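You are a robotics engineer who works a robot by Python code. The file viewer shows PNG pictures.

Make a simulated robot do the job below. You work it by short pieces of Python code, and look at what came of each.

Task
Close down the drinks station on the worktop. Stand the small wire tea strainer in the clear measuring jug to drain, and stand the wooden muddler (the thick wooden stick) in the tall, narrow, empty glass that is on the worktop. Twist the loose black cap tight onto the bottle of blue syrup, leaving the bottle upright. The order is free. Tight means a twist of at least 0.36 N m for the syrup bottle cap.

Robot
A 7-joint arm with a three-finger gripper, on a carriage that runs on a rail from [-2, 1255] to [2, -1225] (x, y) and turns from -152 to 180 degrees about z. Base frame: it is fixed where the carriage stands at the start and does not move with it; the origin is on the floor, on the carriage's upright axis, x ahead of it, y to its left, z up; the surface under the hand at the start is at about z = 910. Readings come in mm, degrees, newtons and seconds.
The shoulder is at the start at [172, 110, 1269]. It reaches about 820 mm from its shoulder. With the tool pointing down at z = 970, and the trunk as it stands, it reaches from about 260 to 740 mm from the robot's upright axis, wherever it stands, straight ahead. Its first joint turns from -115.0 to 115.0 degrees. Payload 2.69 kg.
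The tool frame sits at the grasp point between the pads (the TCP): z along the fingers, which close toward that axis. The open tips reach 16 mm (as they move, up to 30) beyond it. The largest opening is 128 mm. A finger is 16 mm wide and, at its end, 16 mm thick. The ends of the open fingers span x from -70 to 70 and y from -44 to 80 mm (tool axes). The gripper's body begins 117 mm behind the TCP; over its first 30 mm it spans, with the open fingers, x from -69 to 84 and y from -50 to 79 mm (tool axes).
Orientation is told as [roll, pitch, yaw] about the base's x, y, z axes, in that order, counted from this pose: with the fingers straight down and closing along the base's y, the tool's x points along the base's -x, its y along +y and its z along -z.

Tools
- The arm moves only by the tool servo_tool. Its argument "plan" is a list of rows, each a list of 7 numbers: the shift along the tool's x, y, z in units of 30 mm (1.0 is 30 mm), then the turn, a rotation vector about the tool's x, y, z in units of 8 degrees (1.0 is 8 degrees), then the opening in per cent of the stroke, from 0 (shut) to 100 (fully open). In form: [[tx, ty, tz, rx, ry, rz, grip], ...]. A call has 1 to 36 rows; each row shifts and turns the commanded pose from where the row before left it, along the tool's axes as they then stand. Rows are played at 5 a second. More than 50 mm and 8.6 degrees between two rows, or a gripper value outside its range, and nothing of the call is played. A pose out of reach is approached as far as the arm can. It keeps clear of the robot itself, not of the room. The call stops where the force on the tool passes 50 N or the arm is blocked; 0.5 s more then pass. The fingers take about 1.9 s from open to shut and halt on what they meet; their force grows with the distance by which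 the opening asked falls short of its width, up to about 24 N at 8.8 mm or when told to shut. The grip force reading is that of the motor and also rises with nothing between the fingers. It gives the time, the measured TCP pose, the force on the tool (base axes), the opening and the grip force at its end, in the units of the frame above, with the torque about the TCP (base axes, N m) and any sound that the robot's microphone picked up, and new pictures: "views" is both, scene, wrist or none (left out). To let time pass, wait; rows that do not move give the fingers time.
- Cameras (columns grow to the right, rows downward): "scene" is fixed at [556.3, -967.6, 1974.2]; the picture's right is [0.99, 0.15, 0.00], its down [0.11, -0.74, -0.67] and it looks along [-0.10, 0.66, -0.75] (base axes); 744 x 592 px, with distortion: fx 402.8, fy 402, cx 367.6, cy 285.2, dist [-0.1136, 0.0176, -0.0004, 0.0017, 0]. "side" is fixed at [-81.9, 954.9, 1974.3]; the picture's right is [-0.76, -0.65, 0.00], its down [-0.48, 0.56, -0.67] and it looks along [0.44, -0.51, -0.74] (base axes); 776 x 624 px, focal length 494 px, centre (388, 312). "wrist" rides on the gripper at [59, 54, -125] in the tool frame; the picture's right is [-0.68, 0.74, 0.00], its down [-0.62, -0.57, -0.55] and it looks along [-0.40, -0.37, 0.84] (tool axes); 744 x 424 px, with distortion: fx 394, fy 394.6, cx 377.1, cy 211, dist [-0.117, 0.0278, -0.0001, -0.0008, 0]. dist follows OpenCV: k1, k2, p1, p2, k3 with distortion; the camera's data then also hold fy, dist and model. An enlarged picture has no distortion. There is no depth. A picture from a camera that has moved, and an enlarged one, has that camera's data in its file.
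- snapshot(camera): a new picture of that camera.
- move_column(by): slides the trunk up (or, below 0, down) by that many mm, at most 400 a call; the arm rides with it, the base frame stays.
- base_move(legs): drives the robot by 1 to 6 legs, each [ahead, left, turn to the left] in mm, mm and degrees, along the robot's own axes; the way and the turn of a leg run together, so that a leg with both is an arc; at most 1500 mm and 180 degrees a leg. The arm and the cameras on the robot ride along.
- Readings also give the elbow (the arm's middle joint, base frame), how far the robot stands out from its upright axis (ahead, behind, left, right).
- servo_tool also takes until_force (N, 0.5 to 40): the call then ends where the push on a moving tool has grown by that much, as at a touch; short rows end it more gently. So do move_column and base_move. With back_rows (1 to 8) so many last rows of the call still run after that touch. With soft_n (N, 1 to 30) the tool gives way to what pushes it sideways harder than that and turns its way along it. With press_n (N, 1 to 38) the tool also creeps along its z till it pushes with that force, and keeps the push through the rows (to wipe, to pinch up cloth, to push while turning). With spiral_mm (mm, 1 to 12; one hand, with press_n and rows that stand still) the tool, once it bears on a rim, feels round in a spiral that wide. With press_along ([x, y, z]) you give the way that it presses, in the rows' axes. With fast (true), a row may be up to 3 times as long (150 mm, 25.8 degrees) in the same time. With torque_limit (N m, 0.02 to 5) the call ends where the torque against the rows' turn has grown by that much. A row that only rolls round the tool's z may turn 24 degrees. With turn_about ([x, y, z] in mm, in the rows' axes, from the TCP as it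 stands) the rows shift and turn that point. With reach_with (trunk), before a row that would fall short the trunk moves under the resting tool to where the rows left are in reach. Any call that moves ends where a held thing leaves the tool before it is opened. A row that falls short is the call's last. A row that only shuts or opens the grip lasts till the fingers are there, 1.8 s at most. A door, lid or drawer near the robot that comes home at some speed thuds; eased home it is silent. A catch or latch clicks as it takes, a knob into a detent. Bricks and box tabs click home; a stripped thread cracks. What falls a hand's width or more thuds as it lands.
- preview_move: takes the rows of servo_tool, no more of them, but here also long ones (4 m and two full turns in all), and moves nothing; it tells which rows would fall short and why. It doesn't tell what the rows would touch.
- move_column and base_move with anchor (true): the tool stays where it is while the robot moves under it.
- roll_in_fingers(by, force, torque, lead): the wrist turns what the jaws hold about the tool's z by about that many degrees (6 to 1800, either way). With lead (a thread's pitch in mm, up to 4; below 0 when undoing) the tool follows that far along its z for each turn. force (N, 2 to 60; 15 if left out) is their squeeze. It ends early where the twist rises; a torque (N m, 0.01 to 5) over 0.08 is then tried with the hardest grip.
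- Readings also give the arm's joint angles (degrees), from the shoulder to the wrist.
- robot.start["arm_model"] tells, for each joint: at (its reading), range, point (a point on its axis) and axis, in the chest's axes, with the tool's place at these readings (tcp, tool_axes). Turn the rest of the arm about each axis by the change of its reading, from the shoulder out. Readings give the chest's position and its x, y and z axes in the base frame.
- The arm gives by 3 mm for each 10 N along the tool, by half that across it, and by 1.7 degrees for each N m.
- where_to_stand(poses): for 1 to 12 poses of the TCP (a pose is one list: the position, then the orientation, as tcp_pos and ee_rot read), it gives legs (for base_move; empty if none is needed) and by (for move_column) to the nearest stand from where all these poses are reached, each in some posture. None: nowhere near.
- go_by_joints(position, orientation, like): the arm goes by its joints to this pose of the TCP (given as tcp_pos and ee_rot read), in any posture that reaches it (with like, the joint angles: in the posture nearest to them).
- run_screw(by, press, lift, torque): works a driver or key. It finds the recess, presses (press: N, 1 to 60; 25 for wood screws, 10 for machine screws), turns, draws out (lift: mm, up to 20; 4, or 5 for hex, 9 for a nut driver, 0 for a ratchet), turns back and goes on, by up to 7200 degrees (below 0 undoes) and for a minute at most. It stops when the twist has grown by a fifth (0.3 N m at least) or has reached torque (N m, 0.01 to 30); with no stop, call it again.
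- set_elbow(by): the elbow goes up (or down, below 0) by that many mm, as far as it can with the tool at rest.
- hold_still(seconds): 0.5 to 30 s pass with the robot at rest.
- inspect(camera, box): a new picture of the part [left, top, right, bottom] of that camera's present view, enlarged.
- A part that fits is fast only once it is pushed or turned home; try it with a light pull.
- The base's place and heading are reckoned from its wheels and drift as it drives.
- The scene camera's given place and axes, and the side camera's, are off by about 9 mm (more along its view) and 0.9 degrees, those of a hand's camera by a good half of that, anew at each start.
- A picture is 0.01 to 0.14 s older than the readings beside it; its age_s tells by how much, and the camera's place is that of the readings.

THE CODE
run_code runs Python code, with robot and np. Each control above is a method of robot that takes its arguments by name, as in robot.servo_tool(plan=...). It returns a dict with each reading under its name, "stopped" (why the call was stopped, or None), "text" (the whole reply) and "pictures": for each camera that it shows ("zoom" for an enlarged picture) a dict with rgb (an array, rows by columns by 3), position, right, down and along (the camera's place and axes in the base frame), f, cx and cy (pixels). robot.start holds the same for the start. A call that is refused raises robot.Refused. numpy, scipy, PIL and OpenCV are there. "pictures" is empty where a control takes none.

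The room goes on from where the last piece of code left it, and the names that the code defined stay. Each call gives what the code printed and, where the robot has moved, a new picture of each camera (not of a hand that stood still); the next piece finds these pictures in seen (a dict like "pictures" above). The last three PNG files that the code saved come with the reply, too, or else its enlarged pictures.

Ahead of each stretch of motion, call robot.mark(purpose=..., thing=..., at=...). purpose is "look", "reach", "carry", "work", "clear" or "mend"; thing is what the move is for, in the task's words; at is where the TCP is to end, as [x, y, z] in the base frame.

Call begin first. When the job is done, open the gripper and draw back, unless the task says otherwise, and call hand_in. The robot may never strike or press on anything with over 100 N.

Request:
begin()

```text
The code runs in /workdir/runs/start0.
t: 0.0
tcp_pos: [404.8, 282.7, 1349.9]
ee_rot: [0.1, -0.1, 0.0]
ft_force: [-0.6, 0.0, -0.3]
ft_torque: [0.0, -0.02, 0.0]
gripper_width: 128.3
grasp_force: 0.0
joint angles: [-44.3, 7.8, 5.1, 79.3, -39.5, 117.6, -3.1]
elbow: [222.9, 144.1, 1571.7]
trunk travel left (down, up): [-906.0, 84.0]
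robot x, y, heading: [2.5, 1.5, 0.1]
stands out: [485.0, 218.0, 1465.0, 1435.0]
chest position: [-0.0, -0.5, 1289.0]
chest axes: [[1.0, 0.0, 0.0], [0.0, 1.0, 0.0], [0.0, 0.0, 1.0]]
at 0 s; pictures: scene, wrist, side
```

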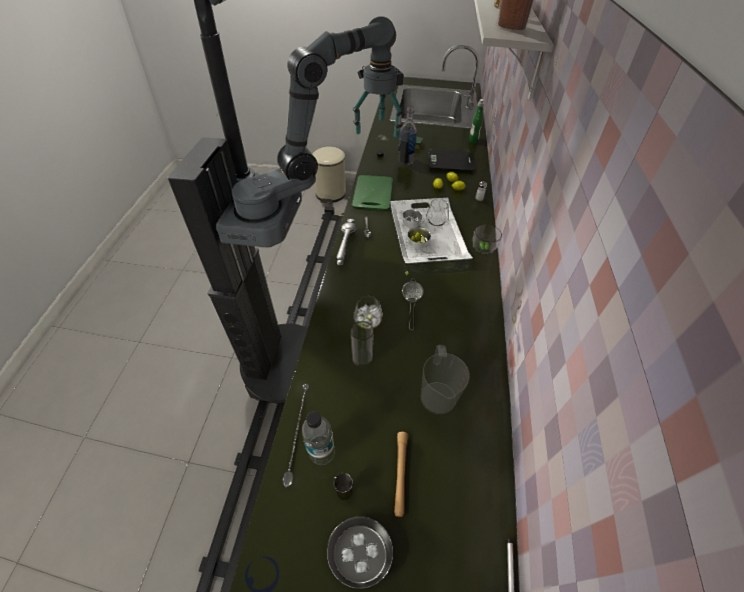

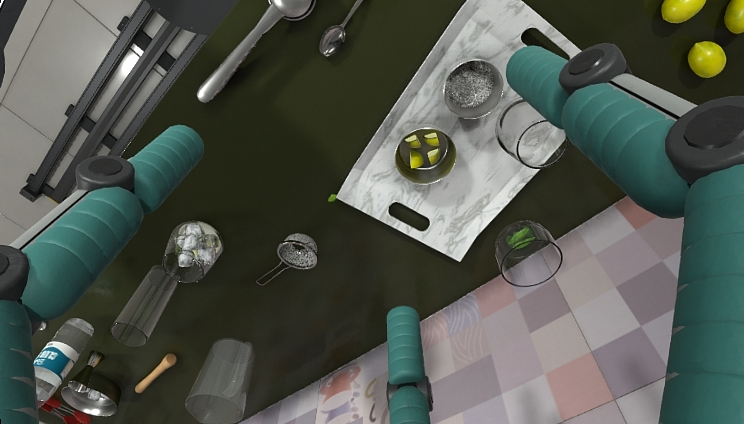

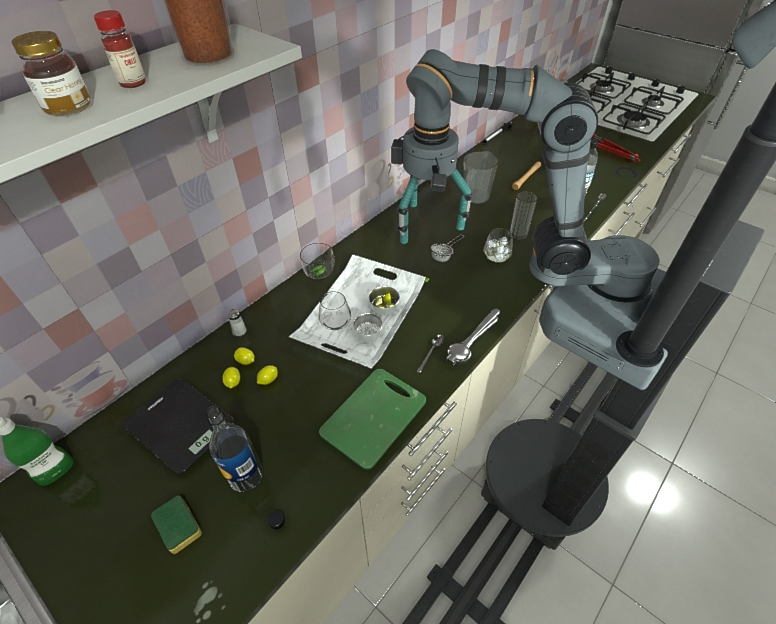

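```python
import numpy as np, cv2, json
from PIL import Image
print(robot.start.keys())
print(json.dumps(robot.start["arm_model"],default=lambda o:np.array(o).tolist()))
for k,p in robot.start["pictures"].items():
    print(k,{a:b for a,b in p.items() if a!='rgb'})
def insp(cam,box,name=None):
    r=robot.inspect(camera=cam,box=box)
    p=r["pictures"]["zoom"]
    if name: Image.fromarray(np.array(p["rgb"]).astype(np.uint8)).save(name+".png")
    return p
z1=insp("scene",[330,260,490,420],"z1")
z2=insp("side",[180,390,320,540],"z2")
z3=insp("side",[420,130,570,280],"z3")
print({a:b for a,b in z1.items() if a!='rgb'}, z1['rgb'].shape)
```

```text
dict_keys(['stopped', 'text', 't', 'tcp_pos', 'ee_rot', 'ft_force', 'ft_torque', 'gripper_width', 'grasp_force', 'joint angles', 'elbow', 'trunk travel left (down, up)', 'robot x, y, heading', 'stands out', 'chest position', 'chest axes', 'pictures', 'arm_model'])
{"at": [-44.26, 7.77, 5.12, 79.3, -39.55, 117.59, -3.06], "range": [[-112.0, 112.0], [-135.0, 135.0], [-18.0, 155.0], [2.0, 147.0], [-164.0, 164.0], [-164.0, 164.0], [-172.0, 172.0]], "point": [[60.0, 0.0, -100.0], [172.4, 109.6, -20.0], [172.4, 109.6, 0.0], [221.2, 145.6, 282.9], [278.1, 187.7, 325.1], [404.9, 281.6, 340.5], [404.9, 281.6, 270.5]], "axis": [[0.0, 0.0, -1.0], [0.0, 0.0, -1.0], [-0.5947, 0.804, 0.0], [-0.5947, 0.804, 0.0], [0.8002, 0.5918, 0.0971], [0.0462, 0.8647, -0.5002], [0.0, 0.0, -1.0]], "slides": [false, false, false, false, false, false, false], "tcp": [404.9, 281.5, 60.5], "tool_axes": [[-1.0, 0.0, 0.0], [0.0, 1.0, 0.0], [0.0, 0.0, -1.0]]}
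scene {'position': array([ 556.3, -967.6, 1974.2]), 'right': array([0.9887, 0.1502, 0.    ]), 'down': array([ 0.1121, -0.7384, -0.665 ]), 'along': array([-0.0998,  0.6574, -0.7469]), 'f': 402.8, 'cx': 367.6, 'cy': 285.2, 'fy': 402.0, 'dist': array([-0.1136,  0.0176, -0.0004,  0.0017,  0.    ]), 'model': 'radial', 'age_s': 0.031}
wrist {'position': array([ 344.6,  338.9, 1475.5]), 'right': array([0.6763, 0.7366, 0.0013]), 'down': array([ 0.6157, -0.5662,  0.548 ]), 'along': array([ 0.4045, -0.3698, -0.8365]), 'f': 394.0, 'cx': 377.1, 'cy': 211.0, 'fy': 394.6, 'dist': array([-1.17e-01,  2.78e-02, -1.00e-04, -8.00e-04,  0.00e+00]), 'model': 'radial', 'age_s': 0.027}
side {'position': array([ -81.9,  954.9, 1974.3]), 'right': array([-0.7598, -0.6501,  0.    ]), 'down': array([-0.482 ,  0.5633, -0.6711]), 'along': array([ 0.4363, -0.5099, -0.7413]), 'f': 494.1, 'cx': 388.0, 'cy': 312.0, 'age_s': 0.049}
{'position': array([ 556.3, -967.6, 1974.2]), 'right': array([0.9887, 0.1502, 0.    ]), 'down': array([ 0.1121, -0.7384, -0.665 ]), 'along': array([-0.0998,  0.6574, -0.7469]), 'f': 1452.4, 'cx': 215.4, 'cy': 91.6, 'age_s': 0.031} (590, 744, 3)
at 0 s; pictures: z1.png, z2.png, z3.png
```

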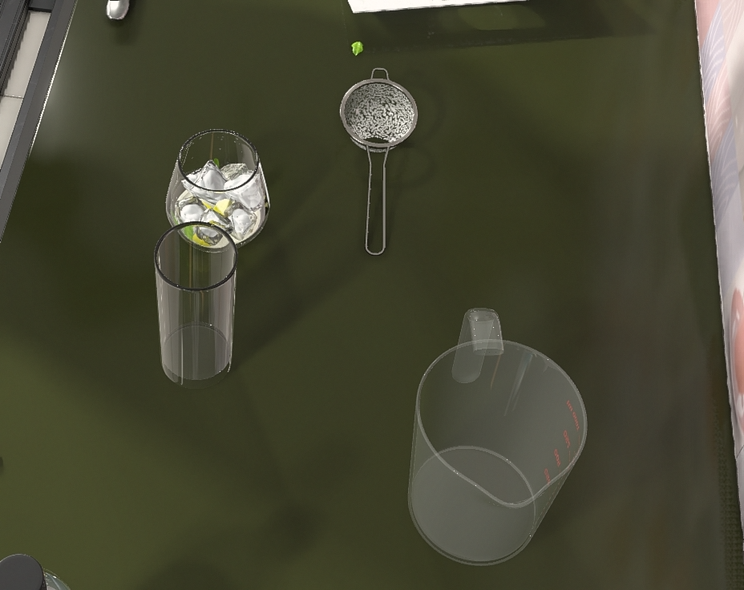

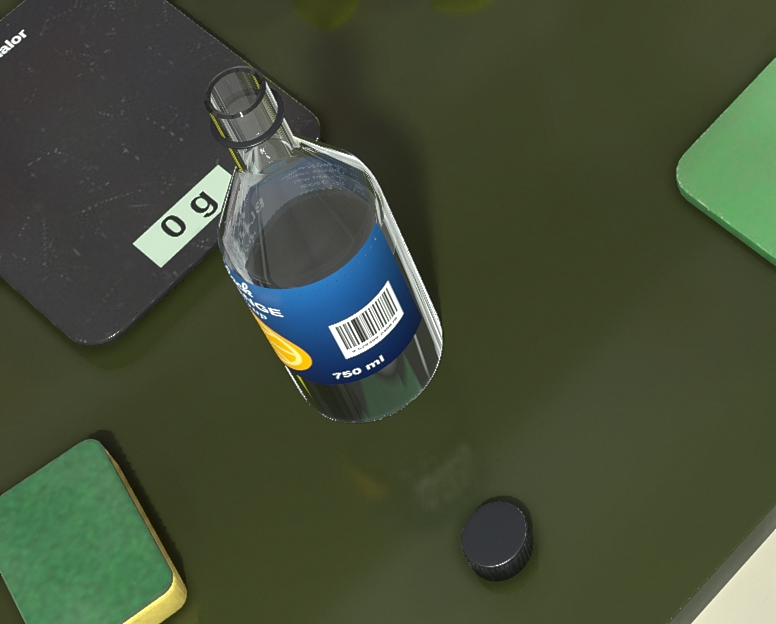

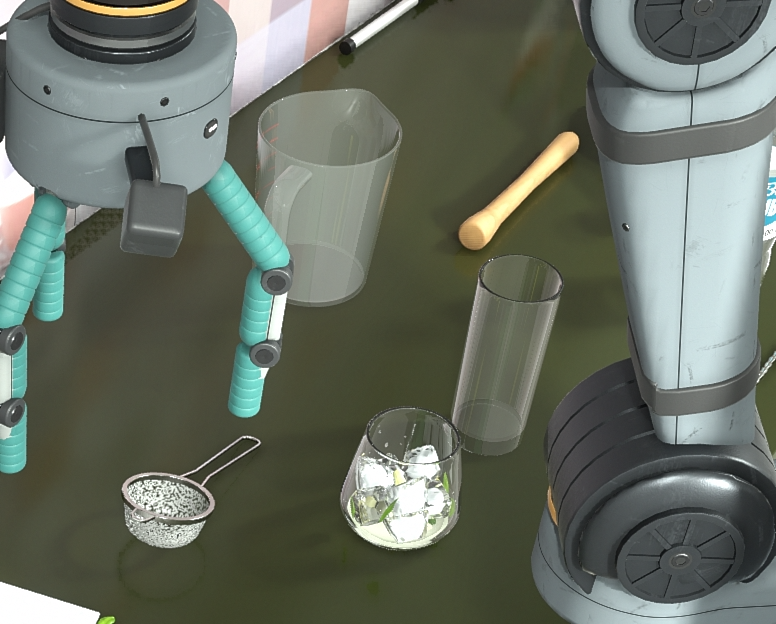

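```python
z4=insp("scene",[350,415,460,530],"z4")
z5=insp("scene",[345,75,455,185],"z5")
z6=insp("wrist",[90,200,340,424],"z6")
```

```text
at 0 s; pictures: z4.png, z5.png, z6.png
```

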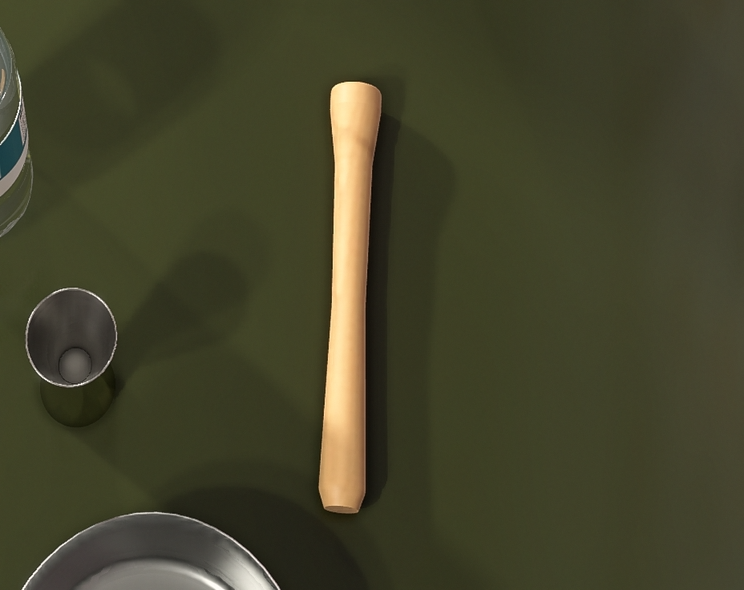

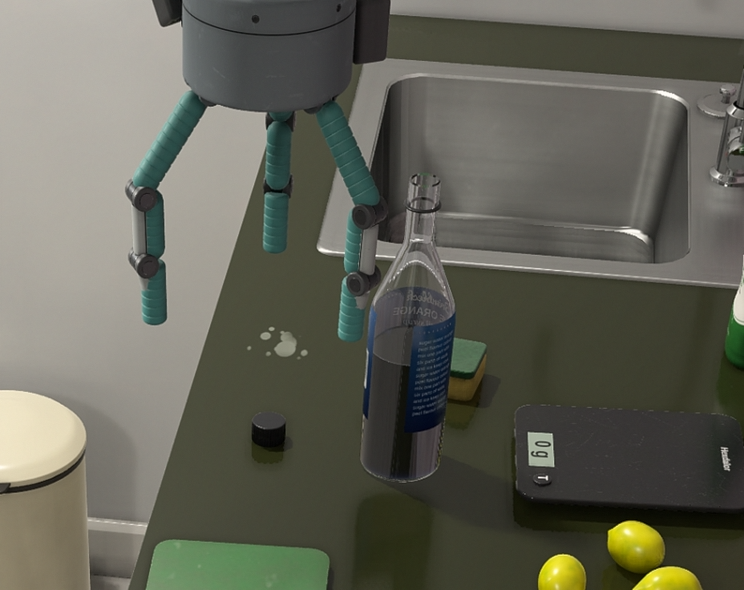

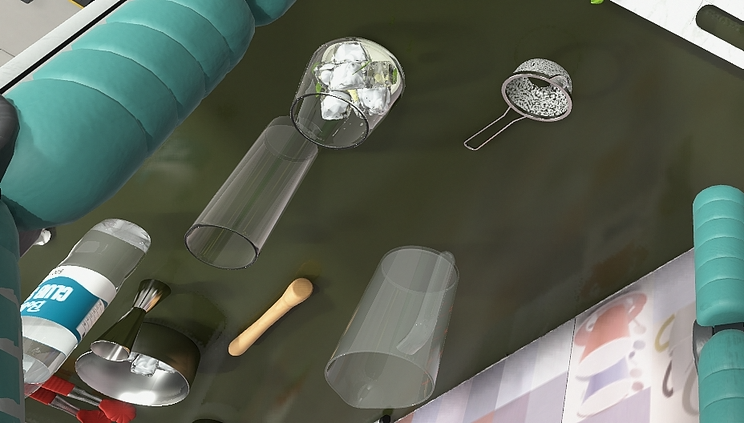

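```python
from scipy.spatial.transform import Rotation as Rot
from scipy.optimize import least_squares
np.set_printoptions(precision=1,suppress=True,linewidth=150)
def Rcam(p): return np.array([p['right'],p['down'],p['along']]).T
def ray(p,uv):
    if 'dist' in p and p['dist'] is not None:
        K=np.array([[p['f'],0,p['cx']],[0,p.get('fy',p['f']),p['cy']],[0,0,1]])
        n=cv2.undistortPointsIter(np.array([[uv]],float),K,np.array(p['dist']),None,None,(3,100,1e-10))[0,0]
    else: n=[(uv[0]-p['cx'])/p['f'],(uv[1]-p['cy'])/p.get('fy',p['f'])]
    d=Rcam(p)@np.array([n[0],n[1],1]); return np.array(p['position'],float),d/np.linalg.norm(d)
def proj(p,X):
    X=np.atleast_2d(np.array(X,float)); c=(X-p['position'])@Rcam(p)
    K=np.array([[p['f'],0,p['cx']],[0,p.get('fy',p['f']),p['cy']],[0,0,1]],float)
    d=np.array(p['dist'],float) if 'dist' in p else np.zeros(5)
    o=cv2.projectPoints(c,np.zeros(3),np.zeros(3),K,d)[0][:,0]
    return o if len(o)>1 else o[0]
def onz(p,uv,z):
    o,d=ray(p,uv); return o+d*(z-o[2])/d[2]
def tri(*obs):
    A=np.zeros((3,3));b=np.zeros(3);rs=[]
    for p,uv in obs:
        o,d=ray(p,uv);M=np.eye(3)-np.outer(d,d);A+=M;b+=M@o;rs.append((o,M))
    X=np.linalg.solve(A,b); return X,np.array([np.linalg.norm(M@(X-o)) for o,M in rs])
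print('strainer rim c',tri((z1,(379,112)),(z3,(168,498)),(z6,(537,97))))
print('strainer handle end',tri((z1,(375,254)),(z3,(254,438)),(z6,(468,147))))
print('glass top',tri((z1,(196,256)),(z3,(521,278)),(z6,(221,246))))
print('glass bot',tri((z1,(197,358)),(z3,(488,431)),(z6,(292,138))))
print('iceglass top',tri((z1,(218,160)),(z3,(414,435)),(z6,(330,121))))
print('jug top',tri((z1,(501,420)),(z3,(329,128)),(z6,(380,380))))
print('jug bot',tri((z1,(473,505)),(z3,(312,274)),(z6,(418,268))))
print('mud +y end',tri((z4,(356,90)),(z3,(472,236)),(z6,(302,287))))
print('mud -y end',tri((z4,(341,507)),(z3,(570,140)),(z6,(235,350))))
print('bottle top',tri((z5,(425,180)),(z2,(236,92))))
print('cap top',tri((z5,(268,420)),(z2,(495,533))))
```

```text
strainer rim c (array([572.3, -64.5, 944.3]), array([2.1, 6.1, 4.3]))
strainer handle end (array([ 582.9, -202.6,  910.8]), array([1.3, 5.1, 4. ]))
glass top (array([ 443.9, -331.6, 1058.6]), array([1. , 3. , 2.4]))
glass bot (array([ 442.2, -333.1,  912.2]), array([2.3, 4.3, 2.3]))
iceglass top (array([ 439. , -187.4,  998.2]), array([1.3, 4.5, 3.6]))
jug top (array([ 681. , -431.5, 1049.5]), array([1.1, 2.4, 3.3]))
jug bot (array([ 676.7, -428.5,  906.7]), array([2.3, 5.2, 3.7]))
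mud +y end (array([ 587.9, -551.9,  921.5]), array([0.4, 3.5, 3.5]))
mud -y end (array([ 601. , -756.3,  918.7]), array([1.5, 2.7, 3.6]))
bottle top (array([ 474.2,  806.9, 1185. ]), array([8.5, 8.5]))
cap top (array([340.4, 827.5, 936. ]), array([7.4, 7.4]))
at 0 s; pictures: none, as the robot has not moved
```

```python
a1=insp("scene",[335,140,505,275],"a1")
a2=insp("side",[200,240,510,480],"a2")
a3=insp("wrist",[300,0,744,280],"a3")
```

```text
at 0 s; pictures: a1.png, a2.png, a3.png
```

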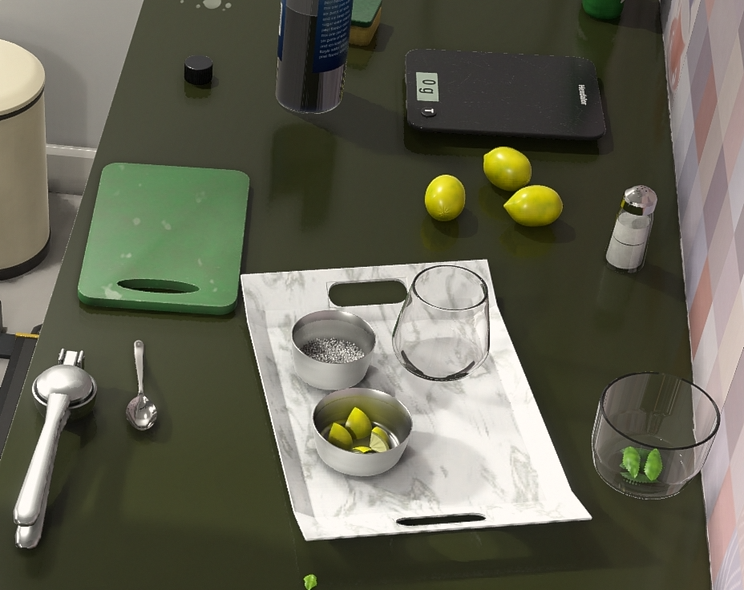

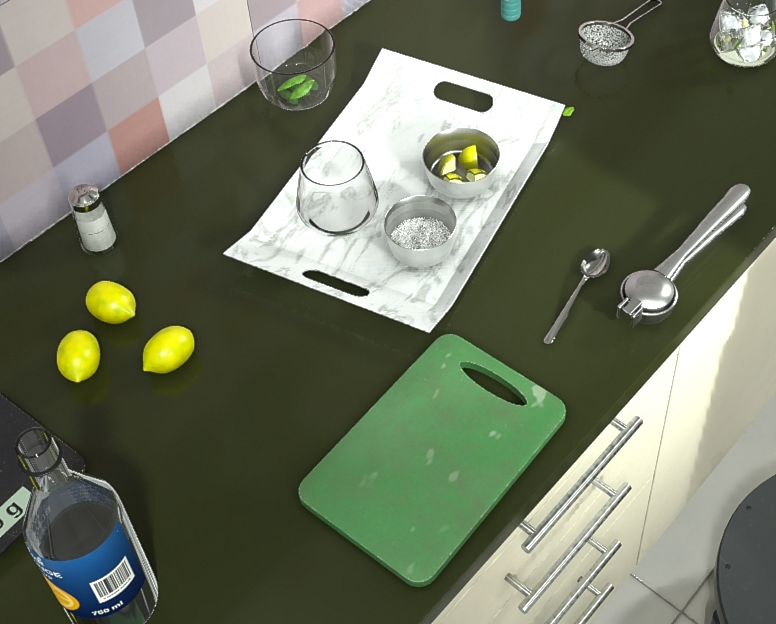

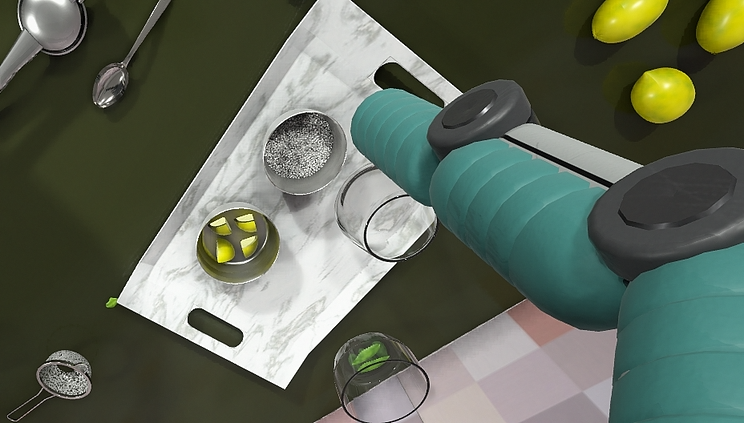

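```python
w0=robot.start['pictures']['wrist']
for p in (z1,z4,z5,a1): p['cam']='scene'
for p in (z2,z3,a2): p['cam']='side'
for p in (z6,a3,w0): p['cam']='wrist'
CAL={'scene':np.zeros(6),'side':np.zeros(6),'wrist':np.zeros(6)}
def cor(p,cal=None):
    c=(cal or CAL)[p['cam']];R=Rcam(p);q=dict(p)
    q['position']=np.array(p['position'])+R@c[:3]
    R2=R@Rot.from_rotvec(np.radians(c[3:])).as_matrix()
    q['right'],q['down'],q['along']=R2.T
    return q
def insp(cam,box,name=None):
    r=robot.inspect(camera=cam,box=[int(b) for b in box])
    p=r["pictures"]["zoom"];p['cam']=cam
    if name: Image.fromarray(np.array(p["rgb"]).astype(np.uint8)).save(name+".png")
    return p
PTS={
'srim':[(z1,(379,112)),(z3,(168,498)),(z6,(537,97))],
'send':[(z1,(375,254)),(z3,(254,438)),(z6,(468,147))],
'gtop':[(z1,(196,256)),(z3,(521,278)),(z6,(221,246))],
'itop':[(z1,(218,160)),(z3,(414,435)),(z6,(330,121))],
'leaf':[(a1,(310,582)),(a2,(569,111)),(a3,(112,302))],
't1':[(a1,(306,540)),(a2,(565,105)),(a3,(118,302))],
't2':[(a1,(591,518)),(a2,(383,48)),(a3,(285,388))],
't3':[(a1,(242,274)),(a2,(429,331))],
't4':[(a1,(487,260)),(a2,(223,252))],
'b1':[(a1,(362.5,420.5)),(a2,(461,156)),(a3,(238,243))],
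'b2':[(a1,(333.5,337)),(a2,(420,222.5)),(a3,(304.5,152))],
'g2':[(a1,(450,288)),(a2,(333,164))],
'g3':[(a1,(660,411)),(a2,(292.5,46.5)),(a3,(385.5,392))],
'l1':[(a1,(534,206)),(a2,(110,302)),(a3,(663,96))],
'l2':[(a1,(445,197.5)),(a2,(169,349.5))],
'l3':[(a1,(508,169)),(a2,(78.5,355))],
'sp':[(a1,(139,341)),(a2,(547,343))],
'btop':[(z5,(425,180)),(z2,(236,92))],
'cap':[(z5,(268,420)),(z2,(495,533))],
'f1':[(z5,(274,246)),(z3,(11,463))],
}
PTS['f1']=[(z5,(274,246)),(z3,(10,463))]
PTS['f2']=[(z5,(153,318)),(z3,(245,407))]
PTS['f3']=[(z5,(351,334)),(z3,(48,312))]
KNOWN={'f1':(404.8,354.7,1335.5),'f2':(342.4,246.7,1335.5),'f3':(467.2,246.7,1335.5)}
for k in KNOWN: print(k,tri(*PTS[k]))
def bundle():
    names=list(PTS);X0=np.array([tri(*PTS[n])[0] for n in names])
    def un(x): return {'scene':x[0:6],'side':x[6:12],'wrist':x[12:18]},x[18:].reshape(-1,3)
    def res(x):
        cal,X=un(x);r=[]
        r+=list(cal['scene']/[6,6,9,.6,.6,.6]);r+=list(cal['side']/[6,6,9,.6,.6,.6]);r+=list(cal['wrist']/[3,3,5,.35,.35,.35])
        for n,P in zip(names,X):
            for p,uv in PTS[n]: r+=list((proj(cor(p,cal),P)-uv)/1.0)
            if n in KNOWN: r+=list((P-KNOWN[n])/1.5)
        return np.array(r)
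    s=least_squares(res,np.r_[np.zeros(18),X0.ravel()],loss='soft_l1',f_scale=2)
    cal,X=un(s.x)
    cov=np.linalg.inv(s.jac.T@s.jac);sd=np.sqrt(np.diag(cov))
    with np.printoptions(precision=2):
        print(cal);print(sd[:18])
    for i,(n,P) in enumerate(zip(names,X)): print(n,P,sd[18+3*i:21+3*i],[np.round(proj(cor(p,cal),P)-uv,1).tolist() for p,uv in PTS[n]])
    return cal
CAL=bundle()
```

```text
f1 (array([ 398.5,  351.4, 1338.2]), array([5.8, 5.8]))
f2 (array([ 335.4,  243.8, 1338.6]), array([4.6, 4.6]))
f3 (array([ 461.5,  242.7, 1337.1]), array([5.7, 5.7]))
{'scene': array([ 2.17,  0.36,  8.03, -0.01,  0.19, -0.53]), 'side': array([-8.08, -0.17, -7.7 ,  0.05, -0.31,  0.46]), 'wrist': array([ 0.99,  1.58,  8.53, -0.16,  0.01, -0.13])}
[4.54 4.7  7.4  0.19 0.2  0.24 4.42 4.05 5.84 0.22 0.24 0.2  1.95 2.22 1.78 0.23 0.23 0.2 ]
srim [579.6 -61.1 943.9] [2.6 2.7 2.8] [[-0.3, 0.2], [0.1, -0.8], [0.5, -0.8]]
send [ 590.5 -198.7  910.6] [3.  3.3 3.2] [[-0.0, 0.0], [0.3, -0.2], [0.4, -0.1]]
gtop [ 451.4 -328.2 1057.1] [2.7 3.6 2.7] [[0.2, -0.1], [0.3, 0.4], [0.1, 0.4]]
itop [ 446.7 -184.3  996.7] [2.5 3.  2.7] [[0.3, 0.0], [-0.2, -0.1], [-0.4, -0.3]]
leaf [551.9  50.4 909.9] [2.5 2.5 2.9] [[-0.0, 0.0], [-0.1, 0.0], [-0.0, 0.1]]
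t1 [544.7  70.5 939.7] [2.4 2.3 2.7] [[0.5, -0.1], [-0.3, -0.1], [-0.9, -0.5]]
t2 [784.3 136.8 940.2] [3.  2.6 3.1] [[0.1, -0.2], [-0.1, 0.5], [-0.4, 0.4]]
t3 [446.9 428.1 941.8] [2.1 2.1 2.8] [[-0.5, 0.2], [-0.5, -0.2]]
t4 [687.6 493.4 941.4] [2.6 2.6 3.2] [[0.5, -0.2], [0.5, 0.3]]
b1 [579.9 222.3 947.2] [2.3 2.1 2.8] [[-1.0, 0.1], [-0.1, 0.6], [0.7, 1.4]]
b2 [544.9 331.  952.3] [2.2 2.  2.7] [[-0.3, -0.0], [0.4, 0.5], [0.6, 0.7]]
g2 [ 646.3  359.  1000.8] [2.3 2.2 2.7] [[-0.4, 0.2], [-0.5, -0.3]]
g3 [837.4 238.4 981.6] [3.  2.5 3.1] [[-0.1, -0.0], [-0.3, 0.3], [-0.2, 0.3]]
l1 [736.5 612.  931.1] [2.9 3.  3.5] [[1.3, -0.4], [0.4, -0.2], [-0.5, -1.0]]
l2 [642.  611.8 930.3] [2.6 2.8 3.4] [[-0.2, 0.1], [-0.2, -0.1]]
l3 [707.3 676.4 930.8] [2.9 3.2 3.7] [[0.1, -0.1], [0.1, 0.1]]
sp [356.9 344.6 911.9] [2.2 2.1 2.9] [[-0.5, 0.1], [-0.5, -0.2]]
btop [ 480.1  815.6 1184. ] [2.2 3.1 2.5] [[-0.5, 0.3], [-0.2, -0.2]]
cap [348.6 837.7 931.2] [2.6 3.5 3.7] [[0.4, -0.1], [0.2, 0.1]]
f1 [ 404.4  355.2 1335.8] [1. 1. 1.] [[0.2, 0.1], [0.1, -0.0]]
f2 [ 341.7  246.2 1335.4] [1. 1. 1.] [[0.7, -0.2], [0.3, 0.2]]
f3 [ 467.3  246.5 1335.5] [1. 1. 1.] [[-0.4, 0.1], [-0.3, -0.2]]
at 0 s; pictures: none, as the robot has not moved
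```

```python
b1=insp("side",[190,395,250,445],"b1")
b2=insp("side",[250,497,304,541],"b2")
b3=insp("scene",[385,100,440,144],"b3")
for p in (b1,b2,b3): print(p['f'],p['rgb'].shape)
s0=robot.start['pictures']['scene'];s0['cam']='scene';d0=robot.start['pictures']['side'];d0['cam']='side'
print('shelf wall corner',tri((cor(s0),(552,45)),(cor(d0),(302,46))))
print('wall',onz(cor(s0),(505,350),910),onz(cor(s0),(513,480),910),onz(cor(d0),(200,343),910))
print('front edge',onz(cor(s0),(270,470),910),onz(cor(d0),(360,500),910))
print('water bottle',onz(cor(s0),(321,452),910),'jigger',onz(cor(s0),(344,490),910),'bowl',onz(cor(s0),(360,552),990))
```

```text
6166.5 (624, 776, 3)
7007.4 (624, 776, 3)
5030.6 (590, 744, 3)
shelf wall corner (array([ 837.4,  214.7, 1614.2]), array([47., 47.]))
wall [ 886.7 -229.6  910. ] [ 886.9 -626.   910. ] [883.1 655.5 910. ]
front edge [ 272.8 -695.6  910. ] [246.6 691.  910. ]
water bottle [ 391.  -626.9  910. ] jigger [ 468.  -710.9  910. ] bowl [ 531.8 -850.8  990. ]
at 0 s; pictures: b1.png, b2.png, b3.png
```

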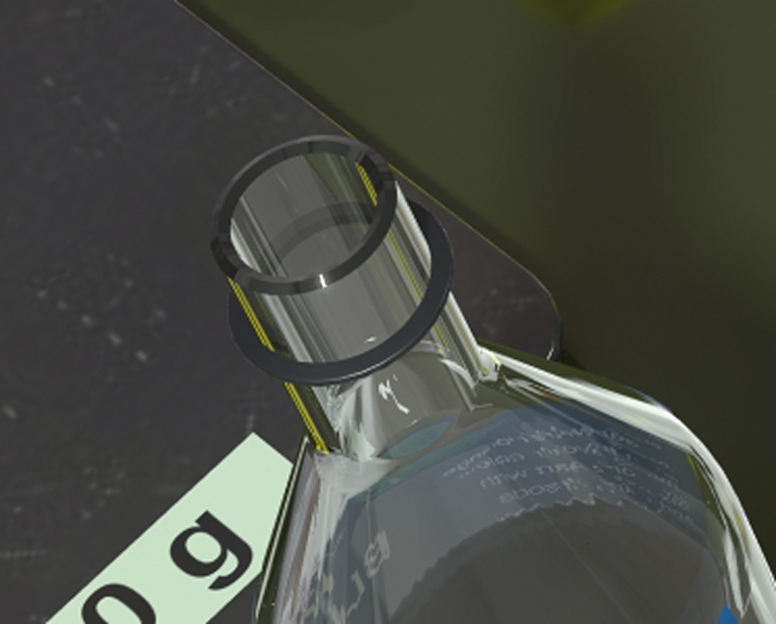

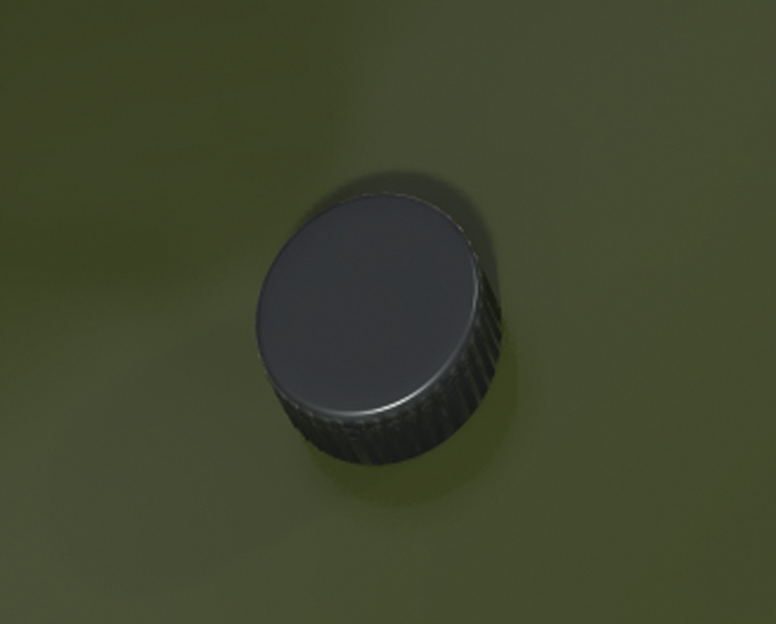

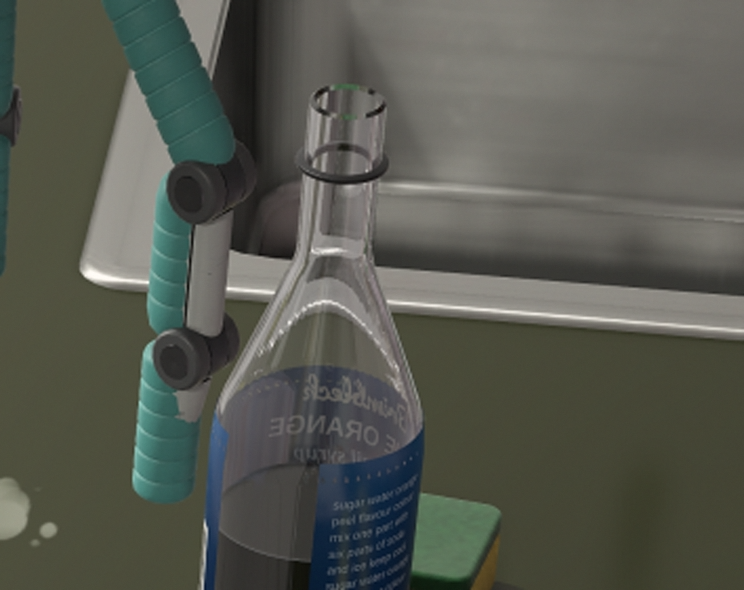

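```python
def circ(p,uvs,z):
    P=np.array([onz(cor(p),uv,z)[:2] for uv in uvs])
    A=np.c_[2*P,np.ones(len(P))];s=np.linalg.lstsq(A,(P**2).sum(1),rcond=None)[0]
    r=np.sqrt(s[2]+s[0]**2+s[1]**2);return s[:2],round(r,2),np.linalg.norm(P-s[:2],axis=1)-r
print('mouth',tri((cor(b1),(305,214)),(cor(b3),(348,101))))
print('ring',tri((cor(b1),(340,287)),(cor(b3),(342,162))))
print(circ(b1,[(212,240),(325,135),(398,195),(290,294),(245,167),(370,258)],1184))
print('cap top',circ(b2,[(256,325),(385,193),(483,290),(350,420),(295,232),(445,380)],931))
print('cap bot',circ(b2,[(503,325),(378,465),(465,425),(300,436),(492,380)],910))
print('bottle bot',circ(z2,[(443,345),(360,422),(420,395),(312,405)],912))
AM=robot.start['arm_model']
Q0=np.array(AM['at']);PT=np.array(AM['point']);AX=np.array(AM['axis']);AX=AX/np.linalg.norm(AX,axis=1)[:,None];RG=np.array(AM['range'])
def fk(q,chest):
    R=np.eye(3);t=np.zeros(3);pts=[]
    for i in range(7):
        pts.append(R@PT[i]+t)
        Ri=Rot.from_rotvec(AX[i]*np.radians(q[i]-Q0[i])).as_matrix()
        t=t+R@(PT[i]-Ri@PT[i]);R=R@Ri
    return R@np.array(AM['tcp'])+t+chest,R@np.array(AM['tool_axes']).T,np.array(pts)+chest
R0=np.diag([-1.,1,-1])
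def Rof(e): return Rot.from_euler('xyz',e,degrees=True).as_matrix()@R0
def eof(R): return Rot.from_matrix(R@R0.T).as_euler('xyz',degrees=True)
def ik(p,R,chest,q0,w=0.02):
    def res(q):
        P,Rr,_=fk(q,chest);return np.r_[P-p,np.degrees(Rot.from_matrix(Rr@R.T).as_rotvec())*3,w*(q-q0)]
    s=least_squares(res,np.clip(q0,RG[:,0]+.1,RG[:,1]-.1),bounds=(RG[:,0],RG[:,1]));return s.x,np.linalg.norm(s.fun[:6])
S=robot.start
def rows_from(poses,p0=None,Rs=None):
    p=np.array(S['tcp_pos'] if p0 is None else p0,float);R=Rof(S['ee_rot']) if Rs is None else Rs;out=[]
    for P,Rn,g in poses:
        d=R.T@(np.array(P)-p)/30;w=np.degrees(Rot.from_matrix(R.T@Rn).as_rotvec())/8
        out.append([float(v) for v in (*d,*w,g)]);p=np.array(P,float);R=Rn
    return out
def show(r):
    print({k:(np.round(v,2).tolist() if isinstance(v,(np.ndarray,list)) else v) for k,v in r.items() if k not in('pictures','text','chest axes','stands out','arm_model')})
print(robot.where_to_stand(poses=[[348.6,837.7,942,0,0,90],[480,815.6,1200,0,0,160],[480,815.6,1200,0,0,-160]])['text'])
```

```text
mouth (array([ 480.4,  815.8, 1184. ]), array([0.3, 0.3]))
ring (array([ 480.5,  815.9, 1162.7]), array([0.1, 0.1]))
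(array([480.1, 815.7]), np.float64(13.46), array([-0. , -0. , -0.1, -0.1,  0.1,  0.1]))
cap top (array([348.2, 838.2]), np.float64(16.47), array([ 0. , -0.1,  0. , -0.1,  0.1,  0.1]))
cap bot (array([349.7, 838.1]), np.float64(16.87), array([ 0. , -0.1,  0.2,  0. , -0.2]))
bottle bot (array([481.4, 815.3]), np.float64(38.79), array([-0.1, -0.3,  0.3,  0.1]))
legs: [[-0.7, 526.4, 0.0]]
by: 0.0
at 0 s; pictures: scene, wrist, side
```

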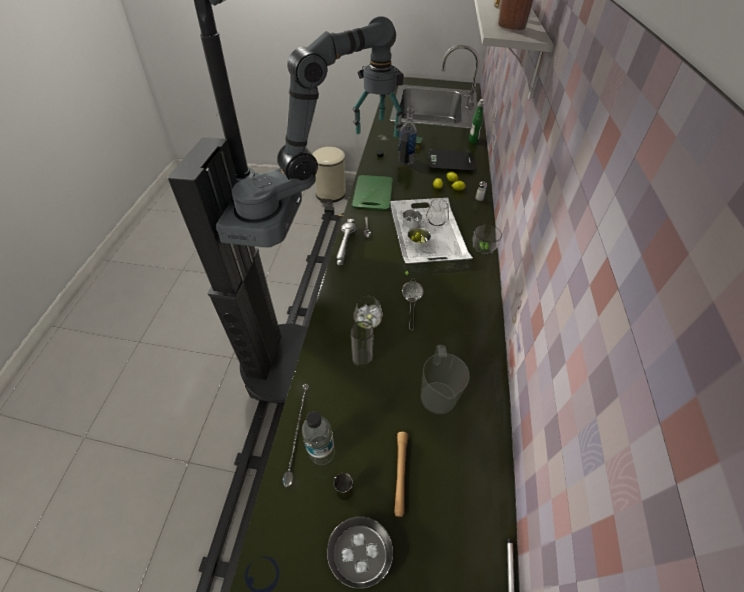

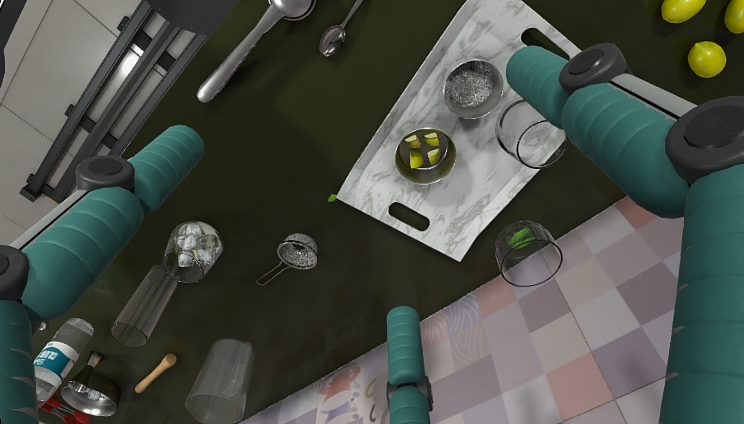

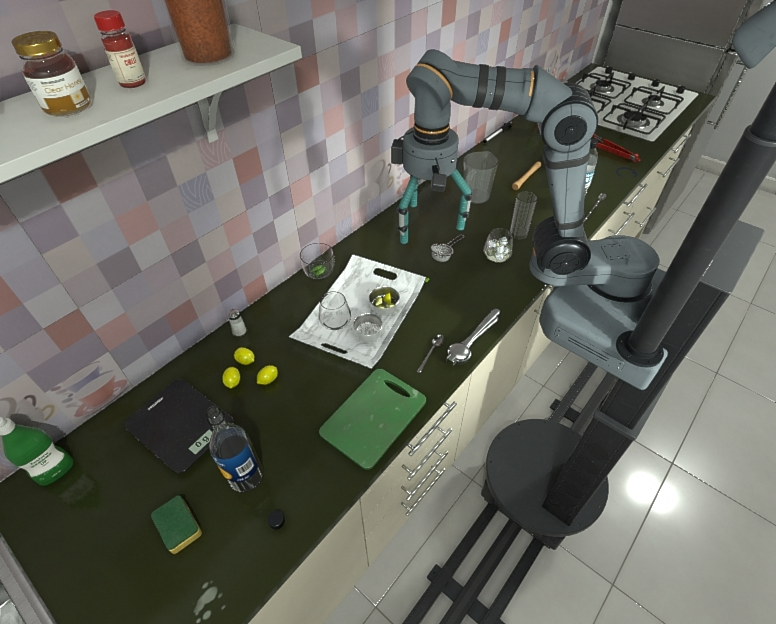

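```python
for by in (480,530,580):
    ch=np.array([0,by,1289.]);print('base',by)
    q=Q0.copy()
    for p,e in [((349,838,1100),(0,0,90)),((349,838,942),(0,0,90)),((349,838,1240),(0,0,120)),((480,816,1205),(0,0,150))]:
        q,er=ik(np.array(p),Rof(e),ch,q);print(p,e,q,round(er,1),fk(q,ch)[2][3])
print('shelf front edge pts', [onz(cor(s0),(483,38),z) for z in (1450,1500,1550)],[onz(cor(d0),(302,46),z) for z in (1450,1500,1550)], tri((cor(s0),(483,38)),(cor(d0),(302,46))))
```

```text
base 480
(349, 838, 1100) (0, 0, 90) [-42.5 -13.   21.2 121.5 -11.3  43.4 -45.7] 0.0 [ 253.1  698.6 1544.1]
(349, 838, 942) (0, 0, 90) [-42.3 -13.3  49.5 123.2  -2.1   8.5 -36.5] 0.0 [ 312.5  784.7 1448.7]
(349, 838, 1240) (0, 0, 120) [-37.  -21.2   8.9 101.2 -23.8  82.8 -85.6] 0.0 [ 227.2  641.6 1567.3]
(480, 816, 1205) (0, 0, 150) [ -25.8  -18.1   25.5   84.8  -23.7   82.6 -129.8] 0.0 [ 313.6  655.9 1533. ]
base 530
(349, 838, 1100) (0, 0, 90) [-38.5 -13.1  15.6 131.3  -9.9  38.4 -48.2] 0.0 [ 251.8  715.1 1556.1]
(349, 838, 942) (0, 0, 90) [-38.2 -13.7  47.9 133.    0.3  -1.  -37.9] 0.0 [ 329.5  813.1 1455.6]
(349, 838, 1240) (0, 0, 120) [-31.1 -24.7   2.  110.  -22.9  80.4 -87.2] 0.0 [ 219.9  648.4 1574.8]
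(480, 816, 1205) (0, 0, 150) [ -19.2  -21.6   20.    93.8  -22.1   78.2 -131.4] 0.0 [ 307.7  667.3 1546.8]
base 580
(349, 838, 1100) (0, 0, 90) [-33.8 -13.4  10.5 139.8  -8.8  34.5 -51.7] 0.0 [ 249.6  730.9 1565. ]
(349, 838, 942) (0, 0, 90) [-33.1 -14.5  47.3 141.6   2.6 -10.4 -39.8] 0.0 [ 350.1  839.2 1457.7]
(349, 838, 1240) (0, 0, 120) [-23.9 -29.2  -4.2 117.  -22.6  79.4 -89.4] 0.0 [ 212.  655. 1578.]
(480, 816, 1205) (0, 0, 150) [ -11.7  -25.7   15.5  100.7  -21.1   75.2 -133.6] 0.0 [ 301.6  679.2 1556.3]
shelf front edge pts [array([ 760. ,  992.1, 1450. ]), array([ 740.5,  803.4, 1500. ]), array([ 721. ,  614.8, 1550. ])] [array([1085.7,  -19.2, 1450. ]), array([ 975.9,   73.6, 1500. ]), array([ 866. ,  166.3, 1550. ])] (array([ 690. ,  314.6, 1629.8]), array([0.3, 0.3]))
at 0 s; pictures: none, as the robot has not moved
```

```python
from scipy.interpolate import PchipInterpolator, CubicSpline
from scipy.spatial.transform import Slerp, RotationSpline
def path(wps,g0=None,vmax=40,wmax=8.2,p0=None,Rs=None,ease=2):
    """wps: list of (pos,R,grip); smooth path from present pose, equal effort rows with eased ends"""
    P=np.array([S['tcp_pos'] if p0 is None else p0]+[w[0] for w in wps],float)
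    Rr=Rot.from_matrix([Rof(S['ee_rot']) if Rs is None else Rs]+[w[1] for w in wps])
    G=np.array([wps[0][2] if g0 is None else g0]+[w[2] for w in wps],float)
    c=np.maximum(np.linalg.norm(np.diff(P,axis=0),axis=1)/vmax,np.degrees((Rr[:-1].inv()*Rr[1:]).magnitude())/wmax)+1e-6
    u=np.r_[0,np.cumsum(c)]
    fp=PchipInterpolator(u,P);fr=Slerp(u,Rr)
    uu=np.linspace(0,u[-1],1500);pp=fp(uu);rr=fr(uu)
    cc=np.r_[0,np.cumsum(np.maximum(np.linalg.norm(np.diff(pp,axis=0),axis=1)/vmax,np.degrees((rr[:-1].inv()*rr[1:]).magnitude())/wmax)+1e-9)]
    n=1
    while True:
        i=np.arange(n);v=np.minimum(1,np.minimum(i+1,n-i)/(ease+1))
        if v.sum()>=cc[-1]:break
        n+=1
    us=np.clip(np.interp(np.cumsum(v)/v.sum()*cc[-1],cc,uu),0,u[-1])
    return [(fp(x),fr(x).as_matrix(),float(np.interp(x,u,G))) for x in us]
def go(poses,**k):
    global S
    r=robot.servo_tool(plan=rows_from(poses),**k);S=r;show(r);return r
robot.mark(purpose="reach",thing="loose black cap",at=[349,838,942])
S=robot.base_move(legs=[[0,430,0]]);show(S)
ps=path([((349,838,1010),Rof((0,0,120)),45)],g0=100)
pv=robot.preview_move(plan=rows_from(ps));print(len(ps),pv['text'])
```

```text
{'stopped': None, 't': 3.3, 'tcp_pos': [403.1, 719.5, 1349.2], 'ee_rot': [0.0, 0.1, 0.3], 'ft_force': [-0.1, 1.0, 0.5], 'ft_torque': [0.0, -0.03, 0.01], 'gripper_width': 128.3, 'grasp_force': 0.1, 'joint angles': [-44.3, 7.8, 5.1, 79.3, -39.6, 117.6, -3.1], 'elbow': [221.3, 583.4, 1570.8], 'trunk travel left (down, up)': [-906.0, 84.0], 'robot x, y, heading': [-0.8, 437.0, 0.2], 'chest position': [-0.2, 436.3, 1288.9]}
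17 every row is in reach
at 3 s; pictures: scene, wrist, side
```

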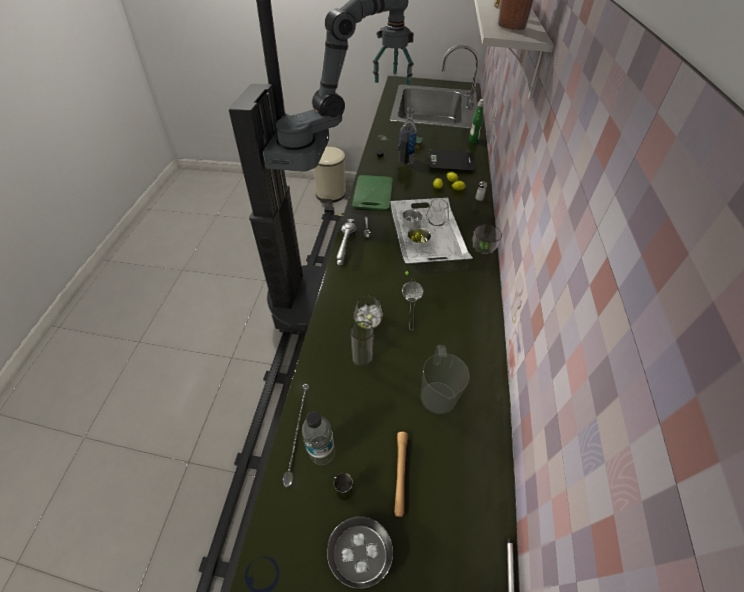

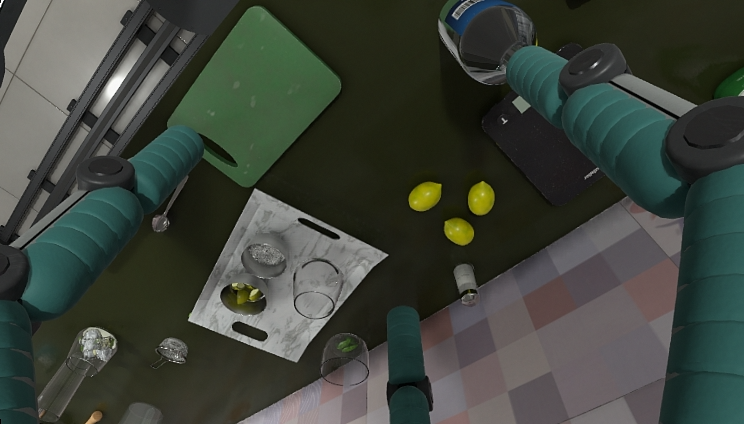

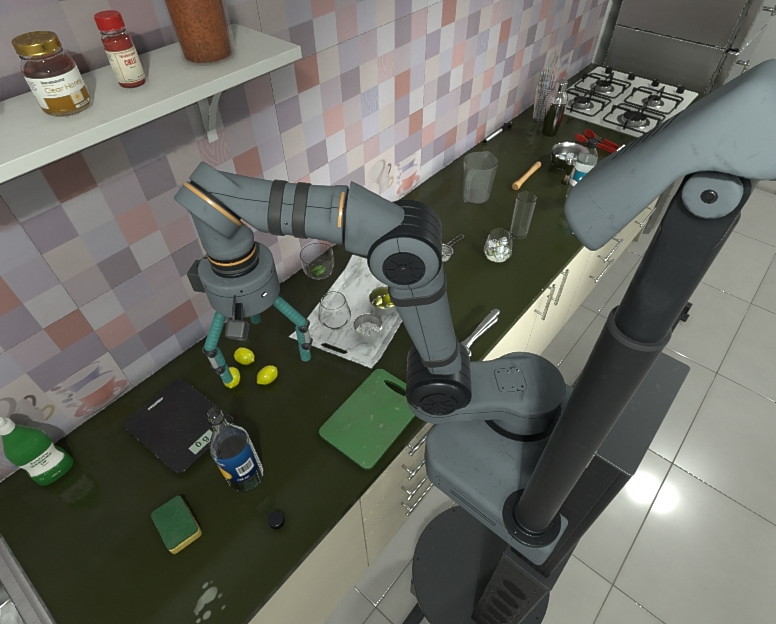

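```python
c1=insp("wrist",[150,150,520,400],"c1")
c2=insp("side",[185,290,335,400],"c2")
c3=insp("scene",[360,25,435,90],"c3")
S1=dict(S)
def tips(Sx,z=14.5,r=None):
    r=Sx['gripper_width']/2+8 if r is None else r
    return np.array(Sx['tcp_pos'])+np.array([[0,r,z],[.866*r,-.5*r,z],[-.866*r,-.5*r,z]])@Rof(Sx['ee_rot']).T
LM={n:tri(*[(cor(p),uv) for p,uv in o])[0] for n,o in PTS.items()}
for n in ('t1','t2','t3','t4','l1','l2','l3','g2','b1','b2','g3'): print(n,proj(cor(c1),LM[n]))
print(proj(cor(c2),tips(S)),proj(cor(c3),tips(S)))
```

```text
t1 [135.2 281.3]
t2 [316.4 348. ]
t3 [252.   63.7]
t4 [467.3 171.3]
l1 [581.8 133.1]
l2 [526.2  76.3]
l3 [617.5  80.8]
g2 [347.2 251. ]
b1 [231.2 242.2]
b2 [265.7 180.2]
g3 [395.  362.5]
[[231.9 491.7]
 [632.9 377.1]
 [375.6 187.1]] [[344.4 449.5]
 [193.8 525.1]
 [449.4 543.4]]
at 3 s; pictures: c1.png, c2.png, c3.png
```

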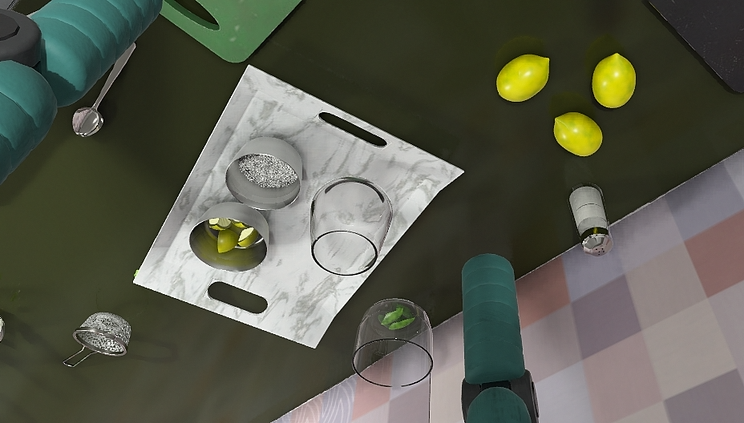

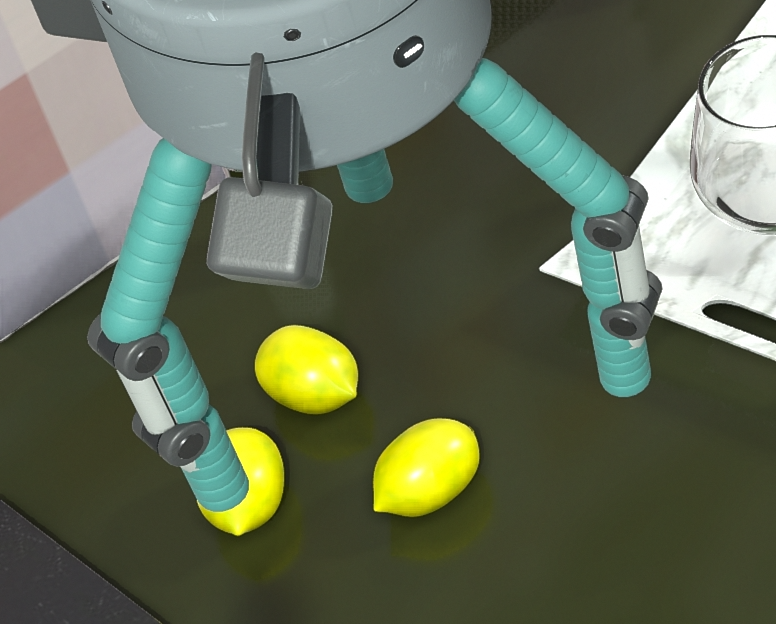

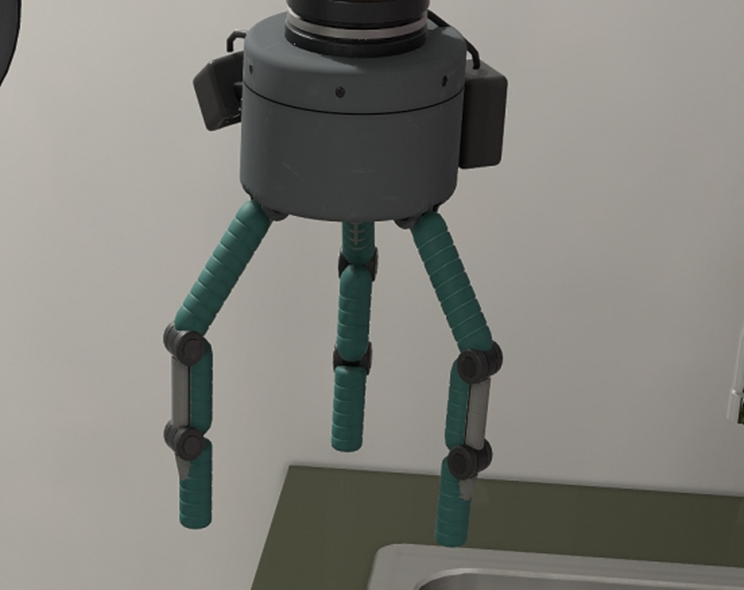

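```python
OFF=np.array([1,2.5,0.])  # world = reading + OFF
ps=path([(np.array((349.4,838,985))-OFF,Rof((0,0,120)),42)],g0=100)
go(ps)
d1=insp("wrist",[250,50,520,260],"d1")
d2=insp("side",[225,465,325,545],"d2")
d3=insp("scene",[350,118,412,168],"d3")
print(proj(cor(d2),tips(S,28.5)),proj(cor(d3),tips(S,28.5)),proj(cor(d1),tips(S,28.5)))
```

```text
{'stopped': None, 't': 7.2, 'tcp_pos': [351.3, 835.8, 984.6], 'ee_rot': [0.1, -0.2, 119.9], 'ft_force': [0.5, -0.2, -0.6], 'ft_torque': [0.03, 0.02, 0.04], 'gripper_width': 52.8, 'grasp_force': 0.0, 'joint angles': [-43.1, -15.3, 44.3, 115.1, -5.5, 23.7, -67.7], 'elbow': [293.4, 738.7, 1468.7], "joints allow a turn about the tool's z of": [260.0, -110.0], 'trunk travel left (down, up)': [-906.0, 84.0], 'robot x, y, heading': [-0.8, 437.1, 0.2], 'chest position': [-0.0, 436.5, 1288.9]}
[[500.5 391.7]
 [352.2 246.7]
 [274.2 470.2]] [[297.7 369.5]
 [434.9 382.3]
 [382.2 315.3]] [[474.2 122.9]
 [184.3 184.7]
 [377.9 358.9]]
at 7 s; pictures: scene, wrist, side, d1.png, d2.png, d3.png
```

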